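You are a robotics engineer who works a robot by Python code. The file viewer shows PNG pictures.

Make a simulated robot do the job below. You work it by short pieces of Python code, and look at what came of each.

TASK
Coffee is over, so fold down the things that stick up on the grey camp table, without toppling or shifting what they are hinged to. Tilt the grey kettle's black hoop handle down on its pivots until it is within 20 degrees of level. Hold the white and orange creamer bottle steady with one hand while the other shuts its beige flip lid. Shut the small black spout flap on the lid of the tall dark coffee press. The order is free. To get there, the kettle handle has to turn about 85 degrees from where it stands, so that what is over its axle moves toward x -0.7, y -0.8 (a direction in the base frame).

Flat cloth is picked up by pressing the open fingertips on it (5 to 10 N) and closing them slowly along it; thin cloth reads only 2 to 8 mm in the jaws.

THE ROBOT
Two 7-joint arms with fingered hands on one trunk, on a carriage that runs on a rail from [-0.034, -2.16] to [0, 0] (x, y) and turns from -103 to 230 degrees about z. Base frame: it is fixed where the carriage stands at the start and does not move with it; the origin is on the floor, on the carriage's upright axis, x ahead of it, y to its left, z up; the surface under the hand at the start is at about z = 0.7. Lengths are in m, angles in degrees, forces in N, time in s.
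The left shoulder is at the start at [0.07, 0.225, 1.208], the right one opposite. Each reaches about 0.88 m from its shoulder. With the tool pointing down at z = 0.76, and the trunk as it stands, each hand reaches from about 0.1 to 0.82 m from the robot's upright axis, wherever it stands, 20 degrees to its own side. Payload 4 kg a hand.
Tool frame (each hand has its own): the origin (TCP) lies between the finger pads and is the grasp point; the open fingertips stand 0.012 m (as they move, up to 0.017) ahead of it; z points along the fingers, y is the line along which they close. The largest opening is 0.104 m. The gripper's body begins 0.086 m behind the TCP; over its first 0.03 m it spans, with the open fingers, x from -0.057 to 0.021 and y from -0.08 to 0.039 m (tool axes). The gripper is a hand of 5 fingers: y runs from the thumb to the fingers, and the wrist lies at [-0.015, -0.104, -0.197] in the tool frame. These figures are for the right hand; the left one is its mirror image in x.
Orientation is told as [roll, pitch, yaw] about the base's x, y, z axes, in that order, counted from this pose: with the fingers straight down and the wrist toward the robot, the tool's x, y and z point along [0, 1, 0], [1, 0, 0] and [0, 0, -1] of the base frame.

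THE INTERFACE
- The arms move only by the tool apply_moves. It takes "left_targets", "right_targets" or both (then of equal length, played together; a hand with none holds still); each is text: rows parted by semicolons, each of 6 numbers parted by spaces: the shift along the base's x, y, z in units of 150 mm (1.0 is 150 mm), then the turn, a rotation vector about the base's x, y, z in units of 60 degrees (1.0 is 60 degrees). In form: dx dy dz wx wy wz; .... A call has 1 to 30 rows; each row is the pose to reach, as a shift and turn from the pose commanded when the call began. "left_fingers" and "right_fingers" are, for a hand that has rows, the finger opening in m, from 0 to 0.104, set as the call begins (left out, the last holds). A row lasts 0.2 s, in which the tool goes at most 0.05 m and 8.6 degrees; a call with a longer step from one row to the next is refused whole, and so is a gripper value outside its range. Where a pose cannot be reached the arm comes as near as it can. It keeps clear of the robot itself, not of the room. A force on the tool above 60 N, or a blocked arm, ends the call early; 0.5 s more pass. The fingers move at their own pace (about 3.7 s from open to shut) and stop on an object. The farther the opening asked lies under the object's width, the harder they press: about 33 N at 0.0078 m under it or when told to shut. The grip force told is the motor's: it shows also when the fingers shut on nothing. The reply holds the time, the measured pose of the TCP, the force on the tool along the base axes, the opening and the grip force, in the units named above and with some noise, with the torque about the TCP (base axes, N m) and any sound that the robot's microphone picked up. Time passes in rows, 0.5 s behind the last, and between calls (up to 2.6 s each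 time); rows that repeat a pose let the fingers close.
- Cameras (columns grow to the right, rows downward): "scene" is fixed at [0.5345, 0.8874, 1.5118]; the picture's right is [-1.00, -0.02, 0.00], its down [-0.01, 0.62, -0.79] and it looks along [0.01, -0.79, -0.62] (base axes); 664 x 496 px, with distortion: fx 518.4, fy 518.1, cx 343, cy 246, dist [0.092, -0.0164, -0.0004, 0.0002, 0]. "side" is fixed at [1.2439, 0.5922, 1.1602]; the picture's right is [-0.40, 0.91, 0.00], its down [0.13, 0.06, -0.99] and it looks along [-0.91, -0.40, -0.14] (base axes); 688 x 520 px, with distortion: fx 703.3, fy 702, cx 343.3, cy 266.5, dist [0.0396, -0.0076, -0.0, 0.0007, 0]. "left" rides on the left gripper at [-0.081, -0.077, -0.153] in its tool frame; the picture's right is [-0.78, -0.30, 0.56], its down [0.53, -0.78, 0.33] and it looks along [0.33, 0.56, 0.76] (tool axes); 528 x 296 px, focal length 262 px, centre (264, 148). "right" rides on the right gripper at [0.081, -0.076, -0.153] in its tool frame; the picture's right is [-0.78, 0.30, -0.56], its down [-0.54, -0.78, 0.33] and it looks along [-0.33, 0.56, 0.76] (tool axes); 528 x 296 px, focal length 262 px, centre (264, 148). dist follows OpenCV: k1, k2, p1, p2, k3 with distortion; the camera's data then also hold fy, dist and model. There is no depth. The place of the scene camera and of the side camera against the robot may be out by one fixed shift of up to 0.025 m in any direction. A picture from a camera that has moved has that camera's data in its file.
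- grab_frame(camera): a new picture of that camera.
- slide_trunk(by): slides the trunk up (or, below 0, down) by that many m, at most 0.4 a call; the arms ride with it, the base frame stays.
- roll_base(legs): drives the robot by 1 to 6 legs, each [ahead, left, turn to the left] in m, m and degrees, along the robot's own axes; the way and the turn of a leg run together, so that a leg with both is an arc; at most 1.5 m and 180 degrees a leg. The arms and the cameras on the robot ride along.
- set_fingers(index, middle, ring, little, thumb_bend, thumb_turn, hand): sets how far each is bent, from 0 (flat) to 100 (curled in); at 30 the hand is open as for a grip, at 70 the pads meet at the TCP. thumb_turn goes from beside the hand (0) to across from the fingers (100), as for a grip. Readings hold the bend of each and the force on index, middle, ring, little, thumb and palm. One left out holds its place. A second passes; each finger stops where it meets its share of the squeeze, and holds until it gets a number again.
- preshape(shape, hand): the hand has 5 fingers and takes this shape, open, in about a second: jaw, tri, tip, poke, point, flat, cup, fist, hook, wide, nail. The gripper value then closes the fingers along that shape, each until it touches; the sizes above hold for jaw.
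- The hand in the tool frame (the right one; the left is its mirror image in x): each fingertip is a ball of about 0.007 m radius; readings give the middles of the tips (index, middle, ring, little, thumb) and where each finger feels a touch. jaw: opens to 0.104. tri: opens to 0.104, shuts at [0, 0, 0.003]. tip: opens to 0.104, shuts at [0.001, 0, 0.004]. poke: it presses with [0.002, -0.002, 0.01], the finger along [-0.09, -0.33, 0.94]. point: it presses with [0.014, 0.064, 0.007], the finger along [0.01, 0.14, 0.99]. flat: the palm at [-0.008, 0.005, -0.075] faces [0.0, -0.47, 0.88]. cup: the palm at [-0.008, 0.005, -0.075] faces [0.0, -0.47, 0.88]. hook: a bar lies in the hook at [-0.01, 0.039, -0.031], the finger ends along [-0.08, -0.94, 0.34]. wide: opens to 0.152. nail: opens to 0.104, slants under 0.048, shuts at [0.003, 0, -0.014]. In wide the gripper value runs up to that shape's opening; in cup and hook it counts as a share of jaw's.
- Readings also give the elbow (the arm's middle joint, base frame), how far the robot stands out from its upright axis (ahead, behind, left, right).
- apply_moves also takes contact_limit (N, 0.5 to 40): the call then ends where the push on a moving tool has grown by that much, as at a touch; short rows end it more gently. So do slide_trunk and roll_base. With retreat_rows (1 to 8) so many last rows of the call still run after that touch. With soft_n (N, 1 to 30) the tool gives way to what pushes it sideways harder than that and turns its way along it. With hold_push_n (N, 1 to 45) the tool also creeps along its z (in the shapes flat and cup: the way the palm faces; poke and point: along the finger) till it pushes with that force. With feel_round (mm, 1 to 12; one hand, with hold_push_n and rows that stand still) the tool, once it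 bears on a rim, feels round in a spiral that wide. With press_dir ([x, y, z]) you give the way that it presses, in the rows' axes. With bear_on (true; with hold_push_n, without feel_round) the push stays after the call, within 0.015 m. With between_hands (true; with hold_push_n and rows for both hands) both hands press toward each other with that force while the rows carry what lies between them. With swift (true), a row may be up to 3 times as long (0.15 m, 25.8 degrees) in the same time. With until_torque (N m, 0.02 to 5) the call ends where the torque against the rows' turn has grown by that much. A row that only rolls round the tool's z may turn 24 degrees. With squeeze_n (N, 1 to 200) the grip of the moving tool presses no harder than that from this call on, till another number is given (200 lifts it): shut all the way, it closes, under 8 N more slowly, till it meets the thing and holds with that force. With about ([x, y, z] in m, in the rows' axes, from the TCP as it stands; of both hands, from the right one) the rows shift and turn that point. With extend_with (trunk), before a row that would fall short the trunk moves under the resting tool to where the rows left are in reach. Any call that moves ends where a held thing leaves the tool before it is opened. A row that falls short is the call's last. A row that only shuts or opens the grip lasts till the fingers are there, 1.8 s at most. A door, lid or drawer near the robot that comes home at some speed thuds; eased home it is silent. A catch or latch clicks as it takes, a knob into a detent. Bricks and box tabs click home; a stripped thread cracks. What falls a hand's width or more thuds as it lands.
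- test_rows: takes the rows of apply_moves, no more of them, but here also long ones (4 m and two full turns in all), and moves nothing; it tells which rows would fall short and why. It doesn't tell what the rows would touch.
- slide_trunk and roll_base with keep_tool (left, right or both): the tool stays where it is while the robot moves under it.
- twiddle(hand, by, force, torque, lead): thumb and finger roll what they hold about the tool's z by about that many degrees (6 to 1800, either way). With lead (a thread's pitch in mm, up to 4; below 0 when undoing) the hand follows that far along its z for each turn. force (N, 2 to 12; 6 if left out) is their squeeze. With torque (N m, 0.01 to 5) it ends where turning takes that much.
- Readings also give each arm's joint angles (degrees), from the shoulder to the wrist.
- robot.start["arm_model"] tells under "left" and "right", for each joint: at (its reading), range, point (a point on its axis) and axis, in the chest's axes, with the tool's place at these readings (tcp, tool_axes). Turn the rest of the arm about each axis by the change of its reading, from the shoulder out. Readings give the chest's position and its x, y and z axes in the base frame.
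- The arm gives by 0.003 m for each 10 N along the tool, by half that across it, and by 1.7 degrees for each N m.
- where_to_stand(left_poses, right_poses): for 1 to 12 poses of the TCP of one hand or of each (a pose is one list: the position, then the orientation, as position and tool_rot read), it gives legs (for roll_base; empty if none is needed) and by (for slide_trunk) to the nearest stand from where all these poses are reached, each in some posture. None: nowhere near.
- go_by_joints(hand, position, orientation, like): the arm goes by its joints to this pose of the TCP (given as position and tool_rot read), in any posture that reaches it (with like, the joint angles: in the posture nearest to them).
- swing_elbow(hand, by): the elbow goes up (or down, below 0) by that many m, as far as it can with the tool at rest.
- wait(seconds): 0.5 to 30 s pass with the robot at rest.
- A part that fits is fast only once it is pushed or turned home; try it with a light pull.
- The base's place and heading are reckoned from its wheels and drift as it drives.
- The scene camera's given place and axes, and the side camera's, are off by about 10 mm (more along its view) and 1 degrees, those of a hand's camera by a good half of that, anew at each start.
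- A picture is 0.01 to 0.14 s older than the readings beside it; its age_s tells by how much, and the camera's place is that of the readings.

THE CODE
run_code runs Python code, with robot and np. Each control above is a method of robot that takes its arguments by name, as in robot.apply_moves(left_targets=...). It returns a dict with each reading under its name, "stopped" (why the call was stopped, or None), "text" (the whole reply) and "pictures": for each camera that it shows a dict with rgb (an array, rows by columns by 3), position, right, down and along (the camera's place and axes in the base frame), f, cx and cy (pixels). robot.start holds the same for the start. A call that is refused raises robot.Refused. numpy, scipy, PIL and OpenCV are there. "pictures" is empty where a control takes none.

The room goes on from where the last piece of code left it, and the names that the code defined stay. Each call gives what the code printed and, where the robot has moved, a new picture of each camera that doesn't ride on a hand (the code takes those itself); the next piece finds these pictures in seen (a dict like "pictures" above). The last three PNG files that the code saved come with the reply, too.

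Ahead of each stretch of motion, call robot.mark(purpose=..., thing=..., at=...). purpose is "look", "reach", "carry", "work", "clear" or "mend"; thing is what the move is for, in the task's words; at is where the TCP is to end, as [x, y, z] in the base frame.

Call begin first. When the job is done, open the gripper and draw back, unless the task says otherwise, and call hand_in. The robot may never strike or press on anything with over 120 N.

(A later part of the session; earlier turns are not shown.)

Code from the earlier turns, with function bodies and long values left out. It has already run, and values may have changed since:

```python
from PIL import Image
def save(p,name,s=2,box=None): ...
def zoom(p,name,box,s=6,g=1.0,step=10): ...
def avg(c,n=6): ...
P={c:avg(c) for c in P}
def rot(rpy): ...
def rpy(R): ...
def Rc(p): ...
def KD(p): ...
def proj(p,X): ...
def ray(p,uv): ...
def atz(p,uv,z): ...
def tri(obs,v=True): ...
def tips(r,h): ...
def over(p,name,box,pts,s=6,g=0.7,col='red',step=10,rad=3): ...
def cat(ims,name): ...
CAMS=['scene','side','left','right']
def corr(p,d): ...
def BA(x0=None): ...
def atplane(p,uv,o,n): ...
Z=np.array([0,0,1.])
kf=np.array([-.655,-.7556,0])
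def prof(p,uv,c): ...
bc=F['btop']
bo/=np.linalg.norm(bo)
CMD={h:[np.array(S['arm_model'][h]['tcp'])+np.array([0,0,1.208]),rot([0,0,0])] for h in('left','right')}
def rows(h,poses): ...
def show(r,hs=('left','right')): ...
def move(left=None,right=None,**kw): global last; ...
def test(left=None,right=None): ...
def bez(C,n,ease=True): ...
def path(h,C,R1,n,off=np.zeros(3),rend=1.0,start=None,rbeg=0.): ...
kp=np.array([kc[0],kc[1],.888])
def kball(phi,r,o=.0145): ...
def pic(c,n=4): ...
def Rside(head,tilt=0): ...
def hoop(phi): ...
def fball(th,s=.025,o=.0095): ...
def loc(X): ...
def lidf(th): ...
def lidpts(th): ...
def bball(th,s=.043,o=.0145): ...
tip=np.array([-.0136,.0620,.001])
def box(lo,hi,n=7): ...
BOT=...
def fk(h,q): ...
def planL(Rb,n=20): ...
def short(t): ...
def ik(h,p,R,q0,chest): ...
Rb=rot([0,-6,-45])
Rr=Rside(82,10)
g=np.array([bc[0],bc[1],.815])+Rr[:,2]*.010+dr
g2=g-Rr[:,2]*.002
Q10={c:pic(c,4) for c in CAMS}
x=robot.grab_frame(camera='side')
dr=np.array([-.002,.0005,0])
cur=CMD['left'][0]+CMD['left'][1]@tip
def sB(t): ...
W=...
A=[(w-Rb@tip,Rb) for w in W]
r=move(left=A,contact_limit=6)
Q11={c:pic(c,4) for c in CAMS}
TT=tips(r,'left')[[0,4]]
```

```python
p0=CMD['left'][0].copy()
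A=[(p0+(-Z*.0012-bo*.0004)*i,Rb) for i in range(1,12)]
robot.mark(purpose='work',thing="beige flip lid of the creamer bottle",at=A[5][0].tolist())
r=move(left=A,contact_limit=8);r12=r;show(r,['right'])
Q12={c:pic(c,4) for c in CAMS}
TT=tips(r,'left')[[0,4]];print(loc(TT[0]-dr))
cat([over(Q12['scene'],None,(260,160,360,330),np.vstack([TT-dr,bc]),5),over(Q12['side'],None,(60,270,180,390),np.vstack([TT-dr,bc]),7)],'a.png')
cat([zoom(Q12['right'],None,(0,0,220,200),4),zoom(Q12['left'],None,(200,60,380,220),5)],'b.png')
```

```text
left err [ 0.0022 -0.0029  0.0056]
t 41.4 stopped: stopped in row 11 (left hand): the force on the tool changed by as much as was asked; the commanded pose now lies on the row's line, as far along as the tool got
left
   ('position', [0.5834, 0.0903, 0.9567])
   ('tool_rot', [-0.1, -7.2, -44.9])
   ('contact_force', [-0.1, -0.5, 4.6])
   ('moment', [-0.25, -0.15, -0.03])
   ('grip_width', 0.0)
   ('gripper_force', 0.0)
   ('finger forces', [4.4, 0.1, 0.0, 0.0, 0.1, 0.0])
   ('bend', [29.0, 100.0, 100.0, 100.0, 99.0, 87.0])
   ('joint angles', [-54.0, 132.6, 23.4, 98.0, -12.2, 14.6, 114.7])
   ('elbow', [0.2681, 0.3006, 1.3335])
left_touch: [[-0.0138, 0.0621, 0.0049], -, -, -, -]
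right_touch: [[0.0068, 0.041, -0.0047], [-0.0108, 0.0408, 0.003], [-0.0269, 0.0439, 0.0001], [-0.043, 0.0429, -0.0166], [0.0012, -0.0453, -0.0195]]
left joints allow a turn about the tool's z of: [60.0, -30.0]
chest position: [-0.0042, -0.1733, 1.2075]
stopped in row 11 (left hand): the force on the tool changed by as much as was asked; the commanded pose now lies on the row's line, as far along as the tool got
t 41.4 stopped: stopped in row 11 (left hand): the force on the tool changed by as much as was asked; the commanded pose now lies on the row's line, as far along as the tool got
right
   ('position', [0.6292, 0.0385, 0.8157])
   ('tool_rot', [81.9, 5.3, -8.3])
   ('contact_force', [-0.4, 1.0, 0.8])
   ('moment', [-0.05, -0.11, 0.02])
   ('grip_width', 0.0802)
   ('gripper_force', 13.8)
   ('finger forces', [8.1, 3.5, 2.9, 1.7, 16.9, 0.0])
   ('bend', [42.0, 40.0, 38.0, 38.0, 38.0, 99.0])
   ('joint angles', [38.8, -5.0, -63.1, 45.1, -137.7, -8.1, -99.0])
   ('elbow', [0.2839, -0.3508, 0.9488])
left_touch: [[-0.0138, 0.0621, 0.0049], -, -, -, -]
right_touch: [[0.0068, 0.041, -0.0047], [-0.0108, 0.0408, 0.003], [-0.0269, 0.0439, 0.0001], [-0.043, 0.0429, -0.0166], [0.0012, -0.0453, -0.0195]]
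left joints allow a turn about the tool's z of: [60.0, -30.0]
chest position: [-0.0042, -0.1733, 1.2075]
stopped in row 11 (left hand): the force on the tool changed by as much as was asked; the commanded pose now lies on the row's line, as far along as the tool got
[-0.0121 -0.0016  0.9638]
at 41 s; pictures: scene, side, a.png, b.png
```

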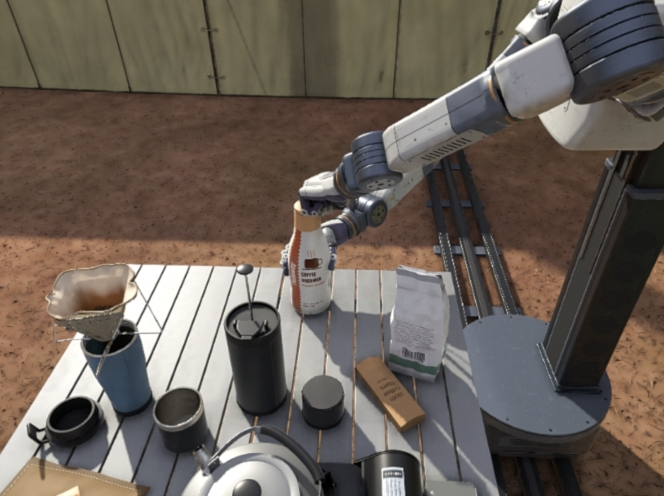

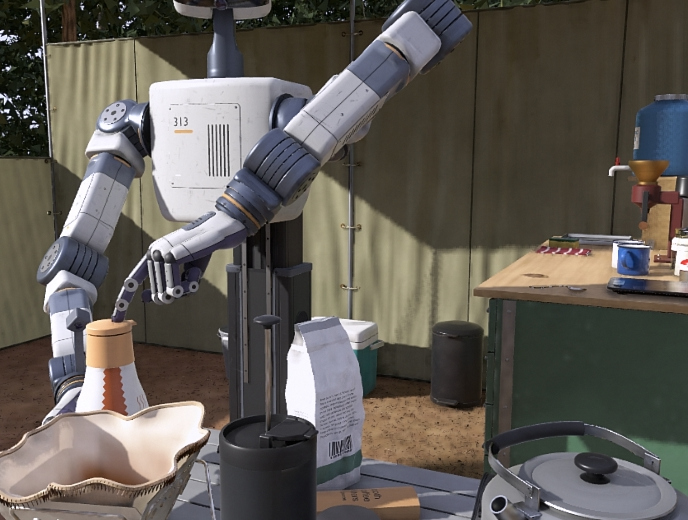

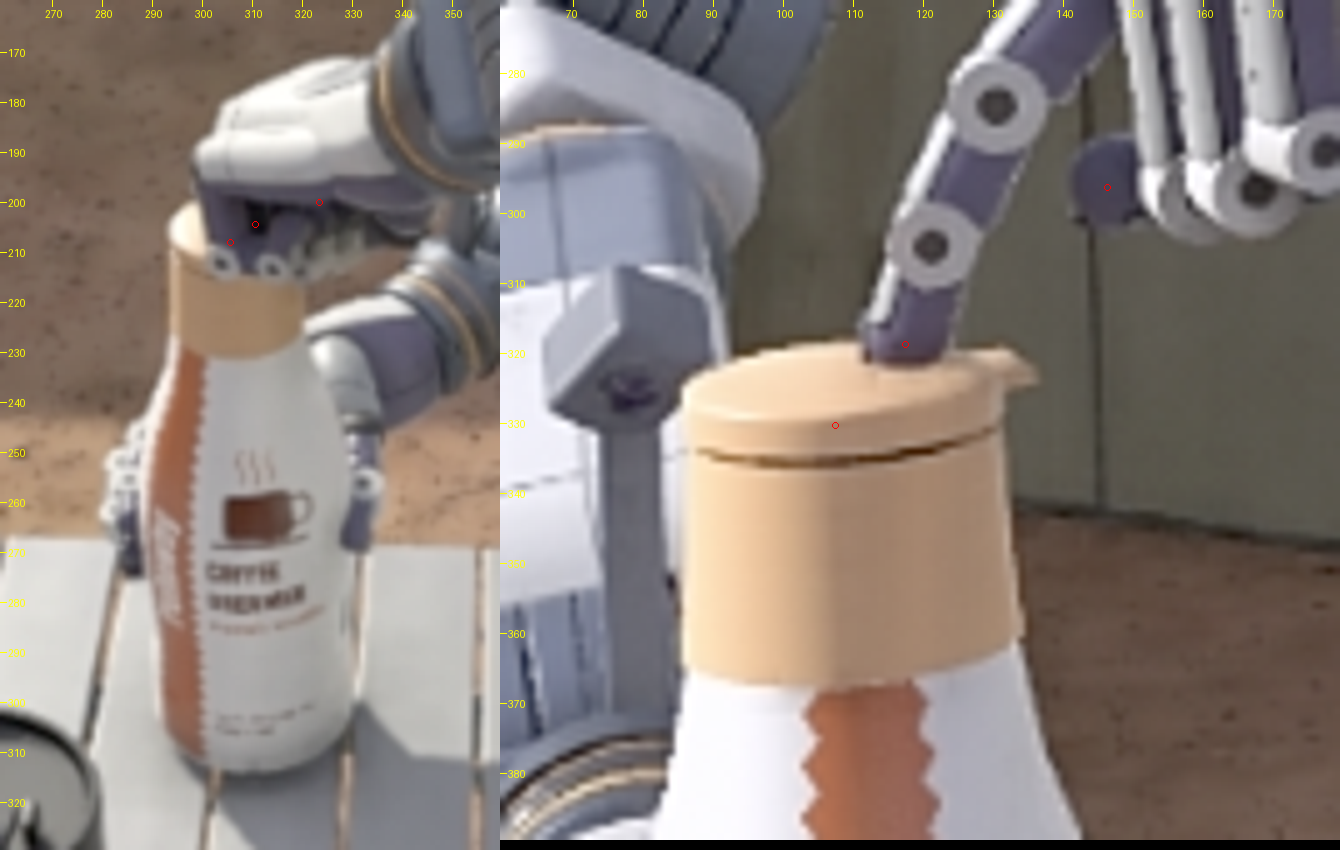

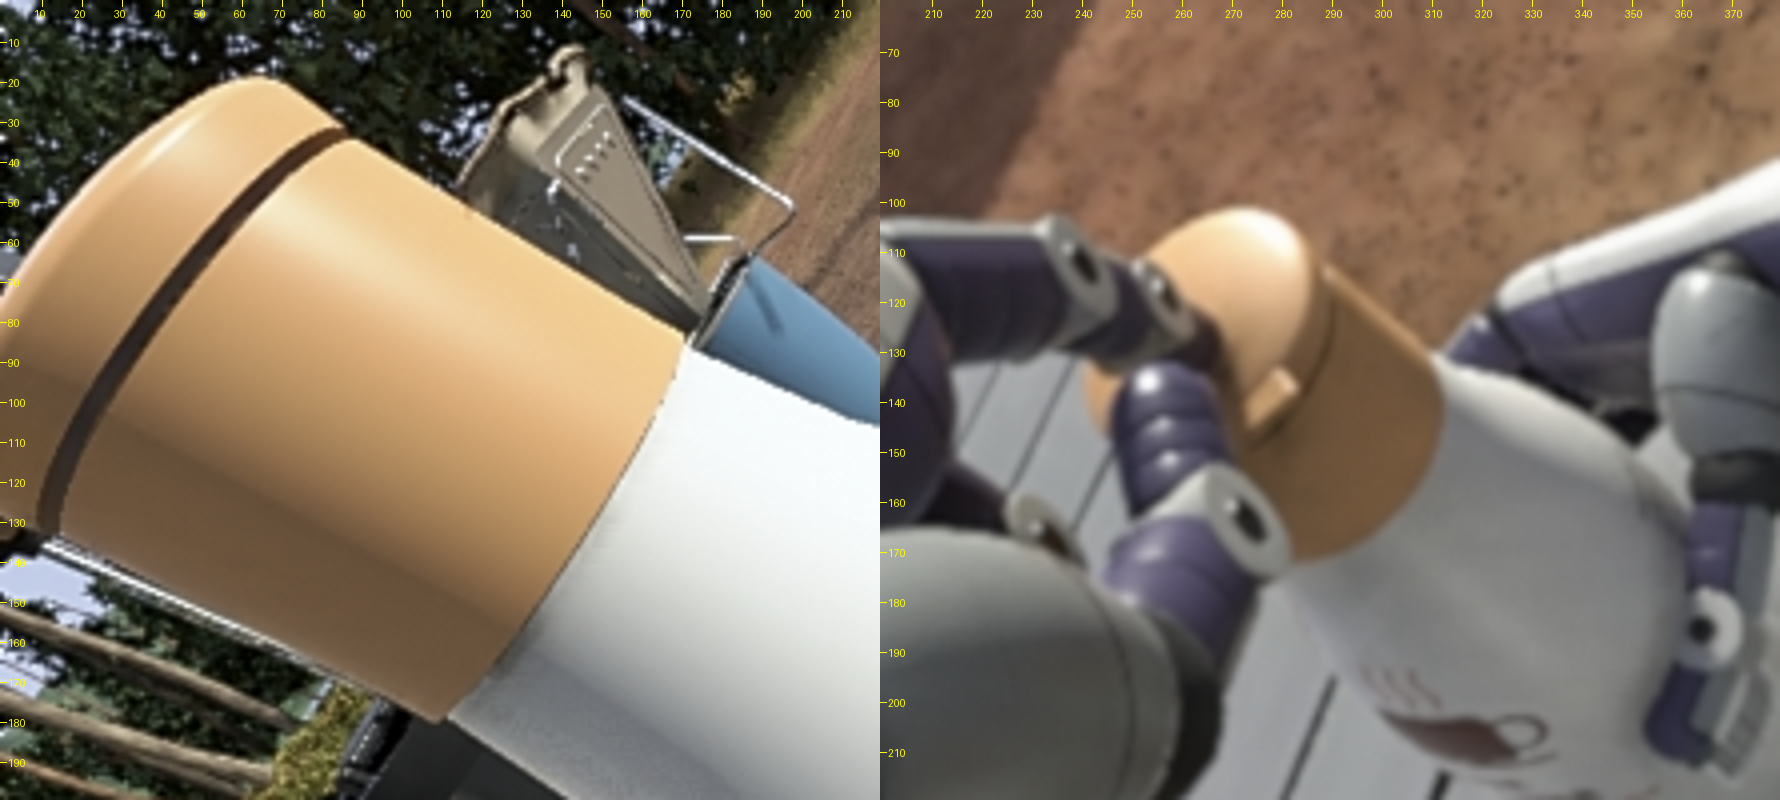

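```python
cur=CMD['left'][0]+CMD['left'][1]@tip
A=path('left',[cur+[0,0,.06],cur+[-.06,.05,.115]],Rb,8,tip)
test(left=A)
robot.mark(purpose='clear',thing="beige flip lid of the creamer bottle",at=A[-1][0].tolist())
r=move(left=A);r13=r;show(r,['right'])
Q13={c:pic(c,4) for c in CAMS}
cat([zoom(Q13['right'],None,(0,0,220,200),4),over(Q13['side'],None,(60,270,180,390),[bc],7)],'a.png')
B1=[(g2-Rr[:,2]*d,Rr) for d in(0,)]
B2=path('right',[g2-Rr[:,2]*.11,g2-Rr[:,2]*.16+[-.04,0,.07]],Rr,10)
test(right=B2)
```

```text
left 8 max step 0.02457811262883196 0.20397657494435922
every row is in reach
left fingertips at the last pose, as now bent (base frame): [[0.556, 0.088, 1.076], [0.521, 0.156, 1.128], [0.53, 0.169, 1.132], [0.538, 0.179, 1.137], [0.53, 0.108, 1.101]]
left err [-0.0009  0.0023 -0.0034]
t 43.6 stopped: None
left
   ('position', [0.5225, 0.1428, 1.0696])
   ('tool_rot', [0.2, -4.7, -45.3])
   ('contact_force', [1.1, -0.3, 0.0])
   ('moment', [0.0, 0.02, 0.0])
   ('grip_width', 0.0958)
   ('gripper_force', 0.0)
   ('finger forces', [0.1, 0.0, 0.0, 0.0, 0.0, 0.0])
   ('bend', [29.0, 100.0, 100.0, 100.0, 99.0, 87.0])
   ('joint angles', [-22.6, 131.9, 3.2, 106.7, -12.9, 27.7, 119.1])
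   ('elbow', [0.1736, 0.3037, 1.4113])
right_touch: [[0.0061, 0.0408, -0.0051], [-0.0107, 0.041, 0.0029], [-0.0279, 0.0438, 0.0001], -, [0.0024, -0.0451, -0.0192]]
left joints allow a turn about the tool's z of: [340.0, -30.0]
chest position: [-0.0036, -0.1729, 1.2076]
t 43.6 stopped: None
right
   ('position', [0.6294, 0.0386, 0.8156])
   ('tool_rot', [82.0, 5.3, -8.3])
   ('contact_force', [-1.3, -0.4, -0.6])
   ('moment', [0.0, -0.11, -0.04])
   ('grip_width', 0.0803)
   ('gripper_force', 13.5)
   ('finger forces', [8.4, 3.5, 2.7, 0.0, 15.7, 0.0])
   ('bend', [42.0, 40.0, 38.0, 37.0, 38.0, 98.0])
   ('joint angles', [38.8, -5.0, -63.1, 45.1, -137.7, -8.3, -99.0])
   ('elbow', [0.2839, -0.3508, 0.9488])
right_touch: [[0.0061, 0.0408, -0.0051], [-0.0107, 0.041, 0.0029], [-0.0279, 0.0438, 0.0001], -, [0.0024, -0.0451, -0.0192]]
left joints allow a turn about the tool's z of: [340.0, -30.0]
chest position: [-0.0036, -0.1729, 1.2076]
right 10 max step 0.027042821976766156 6.38910832834154e-15
every row is in reach
right fingertips at the last pose, as now bent (base frame): [[0.613, -0.12, 0.908], [0.614, -0.121, 0.891], [0.614, -0.128, 0.876], [0.612, -0.146, 0.862], [0.52, -0.108, 0.911]]
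at 44 s; pictures: scene, side, a.png
```

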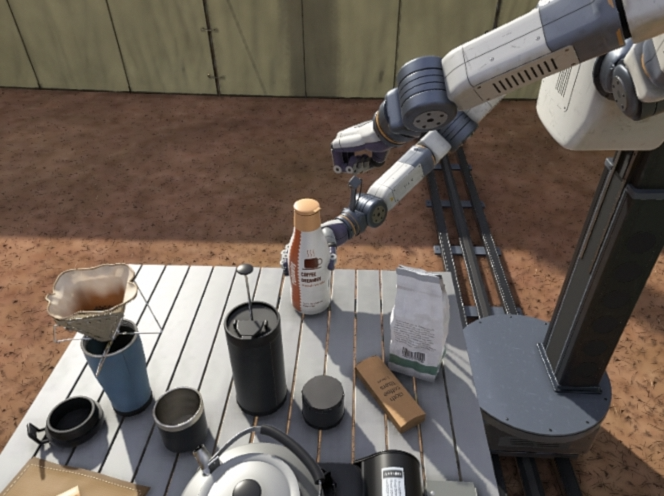

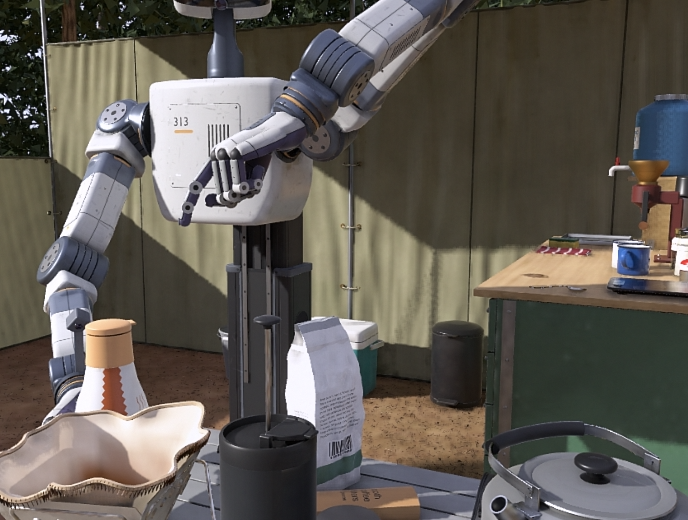

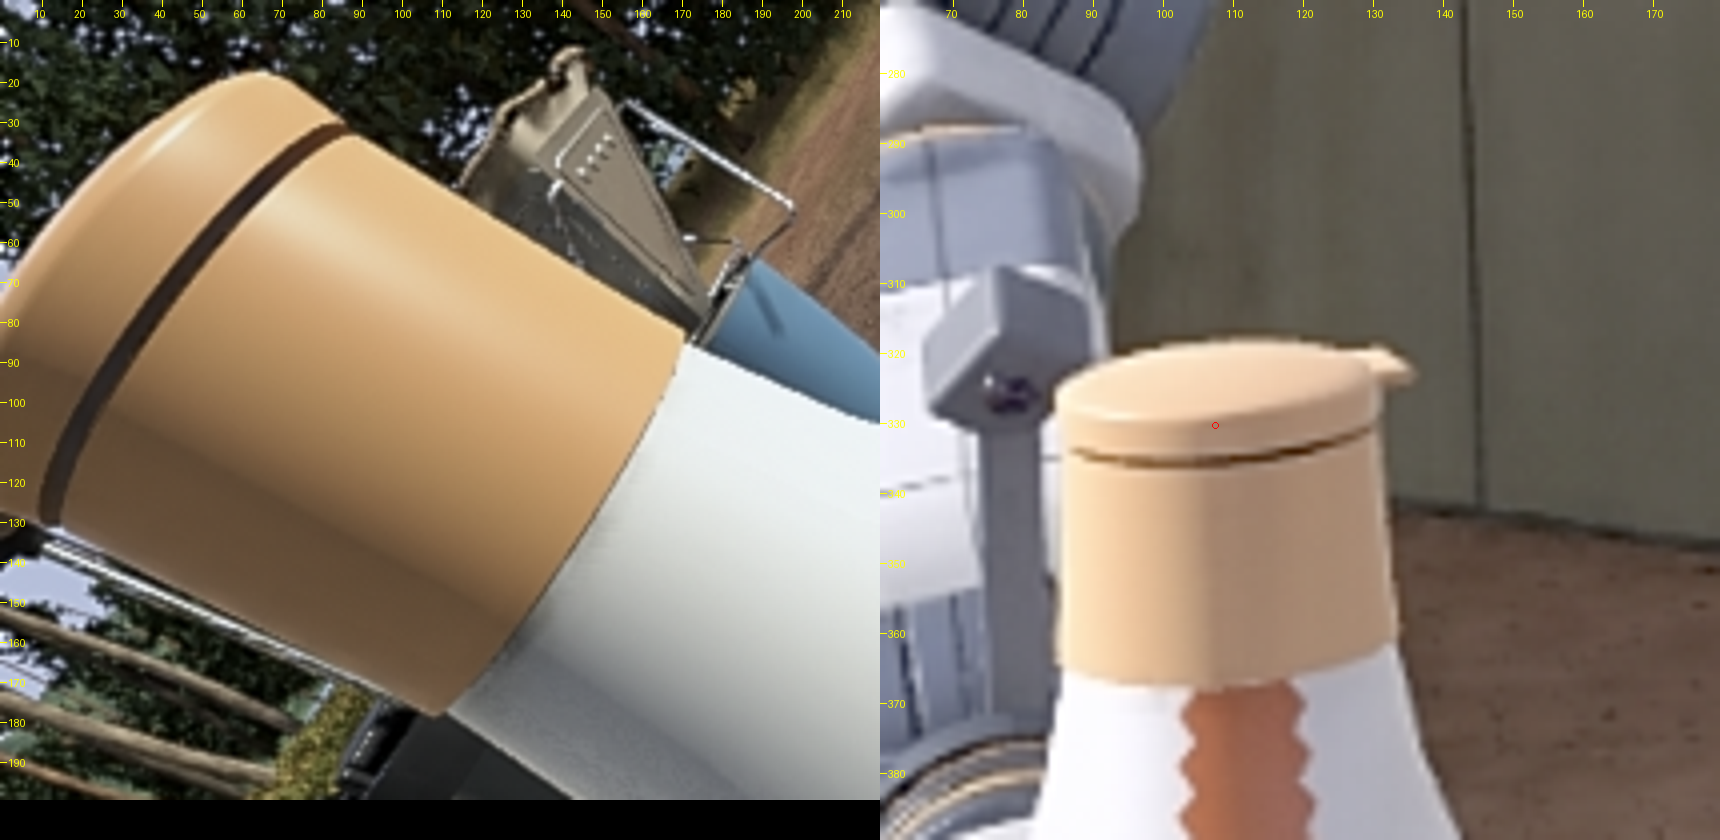

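```python
B2=path('right',[g2-Rr[:,2]*.11,g2-Rr[:,2]*.15+[-.025,0,.05]],Rr,10)
robot.mark(purpose='clear',thing="white and orange creamer bottle",at=B2[-1][0].tolist())
r=move(right=[(g2,Rr)],right_fingers=.13)
assert r['right_grip_width']>.11 and max(r['right_finger forces'])<.6
r=move(right=B2);r14=r
Q14={c:pic(c,6) for c in CAMS}
cat([zoom(Q14['side'],None,(60,300,330,480),3,.7,20),over(Q14['side'],None,(470,400,688,520),hoop(82),4,step=20)],'a.png')
Image.fromarray(np.clip(np.abs(Q14['scene']['rgb'].astype(int)-P['scene']['rgb'])*3,0,255).astype(np.uint8)).resize((1328,992)).save('b.png')
g1=tri([(Q14['scene'],(260,428.5)),(Q14['side'],(492,446))]);print('handle above level',np.degrees(np.arctan2(g1[2]-kp[2],(g1-kp)@kf)))
```

```text
right err [-0.0006 -0.0009  0.002 ]
t 44.8 stopped: None
right
   ('position', [0.6295, 0.0385, 0.8159])
   ('tool_rot', [81.9, 5.5, -8.2])
   ('contact_force', [0.1, 0.1, 0.4])
   ('moment', [-0.02, 0.02, -0.01])
   ('grip_width', 0.1312)
   ('gripper_force', 0.0)
   ('finger forces', [0.0, 0.0, 0.0, 0.0, 0.0, 0.1])
   ('bend', [23.0, 23.0, 22.0, 15.0, 0.0, 100.0])
   ('joint angles', [38.8, -5.0, -63.0, 45.2, -137.6, -8.0, -98.9])
   ('elbow', [0.2839, -0.3508, 0.9488])
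right joints allow a turn about the tool's z of: [30.0, -20.0]
chest position: [-0.0038, -0.173, 1.2076]
right err [ 0.0013 -0.0005  0.0015]
t 47.2 stopped: None
right
   ('position', [0.5868, -0.1083, 0.8862])
   ('tool_rot', [81.9, 5.6, -8.2])
   ('contact_force', [0.2, 0.0, -0.5])
   ('moment', [0.01, -0.02, -0.01])
   ('grip_width', 0.1308)
   ('gripper_force', 0.1)
   ('finger forces', [0.1, 0.0, 0.0, 0.0, 0.1, 0.1])
   ('bend', [23.0, 23.0, 22.0, 16.0, 0.0, 100.0])
   ('joint angles', [24.2, 19.3, -46.6, 87.9, -135.9, 11.8, -104.2])
   ('elbow', [0.2101, -0.4962, 0.9146])
right joints allow a turn about the tool's z of: [170.0, -100.0]
chest position: [-0.0038, -0.1731, 1.2072]
[0.6565 0.4831 0.8987] [array([ 0.1, -0.6]), array([0.3, 0.3])]
handle above level 9.222911124969663
at 47 s; pictures: scene, side, a.png, b.png
```

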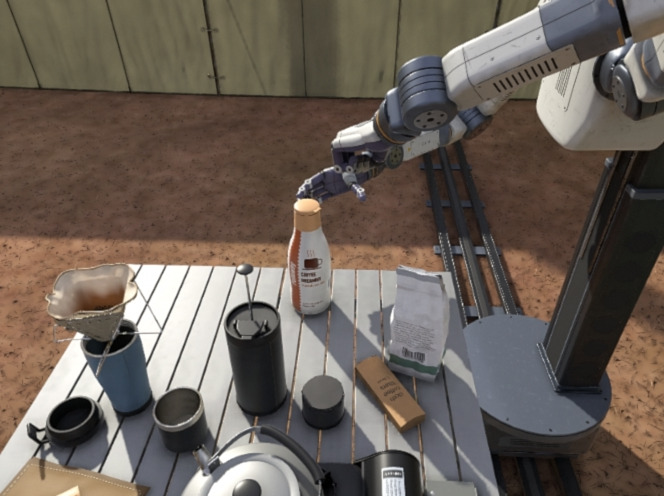

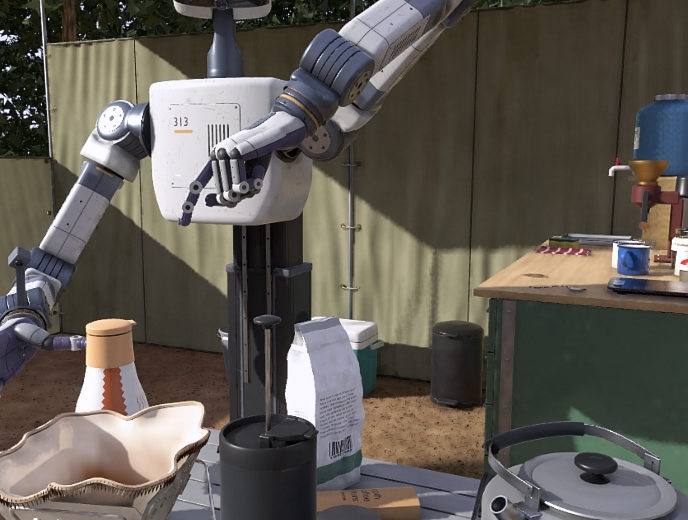

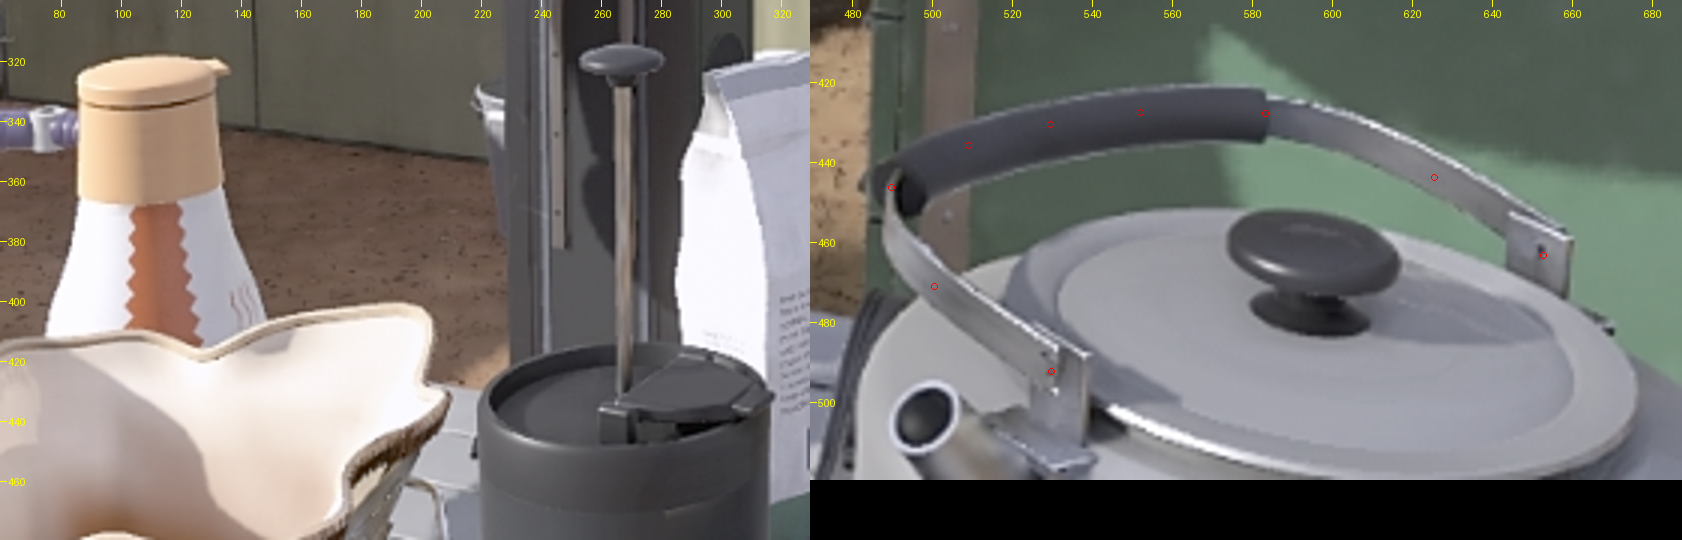

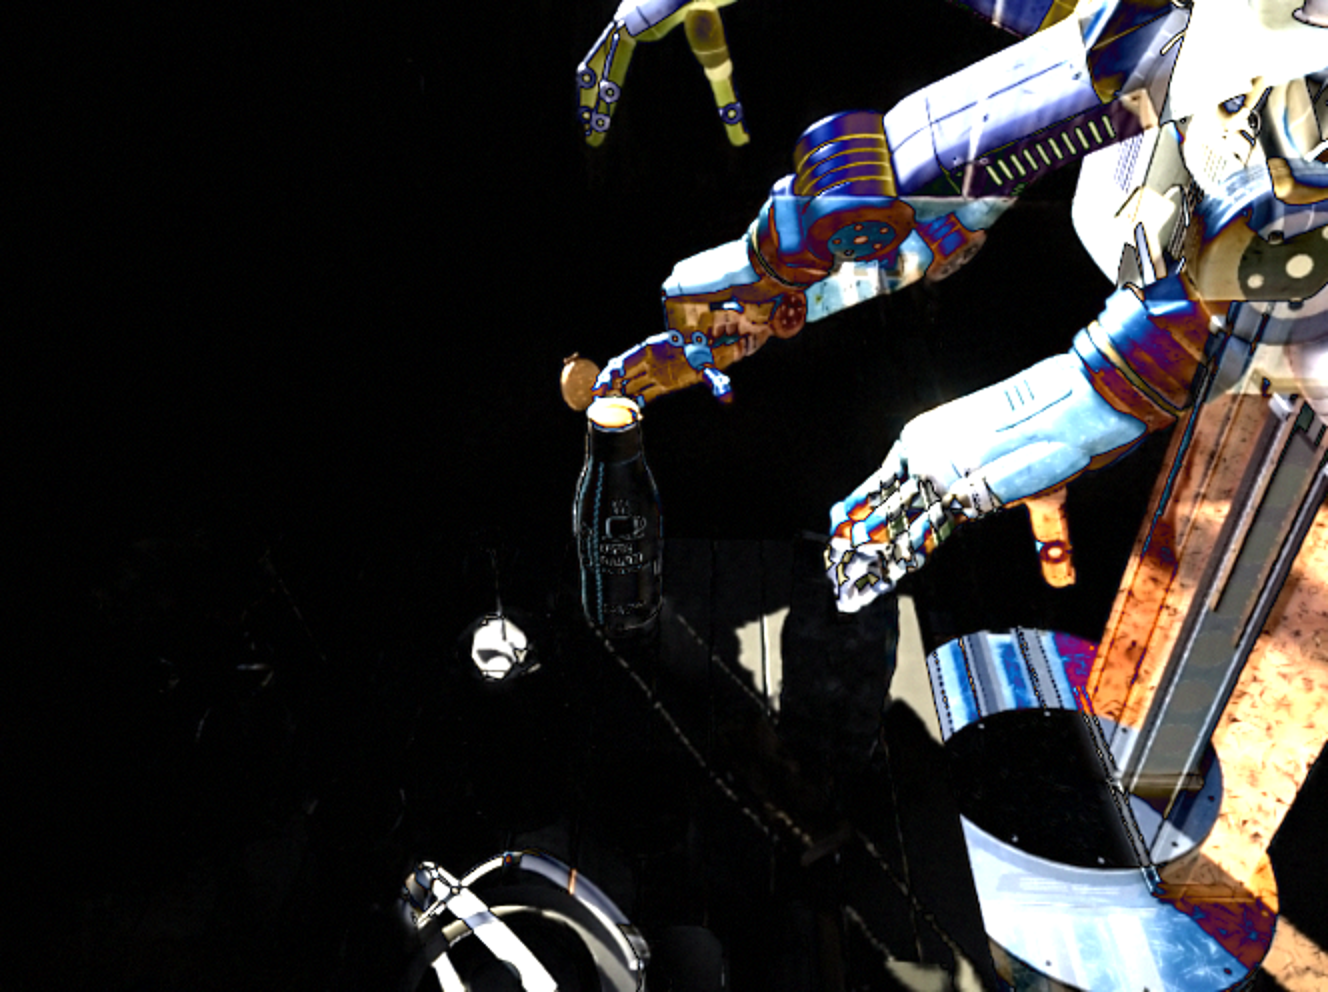

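```python
robot.mark(purpose='clear',thing="beige flip lid of the creamer bottle",at=CMD['left'][0].tolist())
r=robot.preshape(shape='jaw',hand='left');show(r,['left'])
```

```text
t 48.1 stopped: None
left
   ('position', [0.5221, 0.1428, 1.0699])
   ('tool_rot', [0.3, -4.7, -45.3])
   ('contact_force', [0.2, 0.5, -0.2])
   ('moment', [0.01, 0.0, -0.01])
   ('grip_width', 0.0976)
   ('gripper_force', 0.0)
   ('finger forces', [0.1, 0.0, 0.0, 0.1, 0.1, 0.0])
   ('bend', [30.0, 33.0, 35.0, 42.0, 33.0, 97.0])
   ('joint angles', [-22.5, 131.9, 3.2, 106.7, -12.9, 27.8, 119.2])
   ('elbow', [0.172, 0.3048, 1.4083])
chest position: [-0.0037, -0.173, 1.2072]
at 48 s; pictures: scene, side
```

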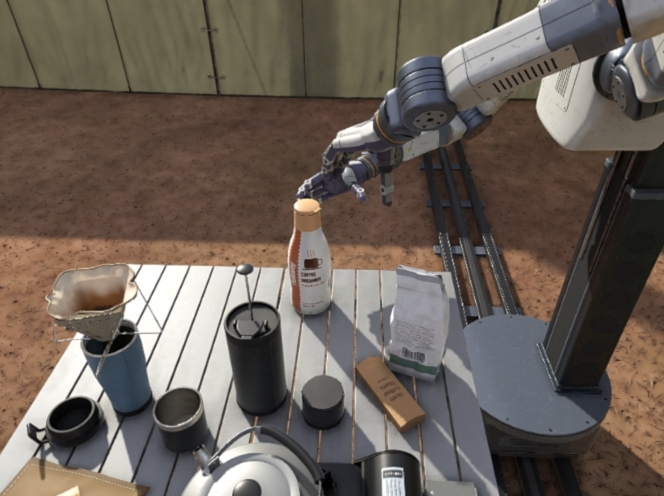

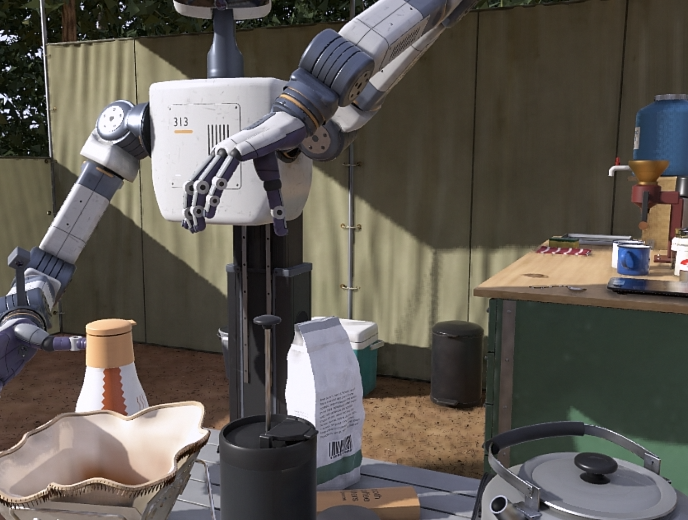

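Request:
hand_in()

```text
Handed in.
```

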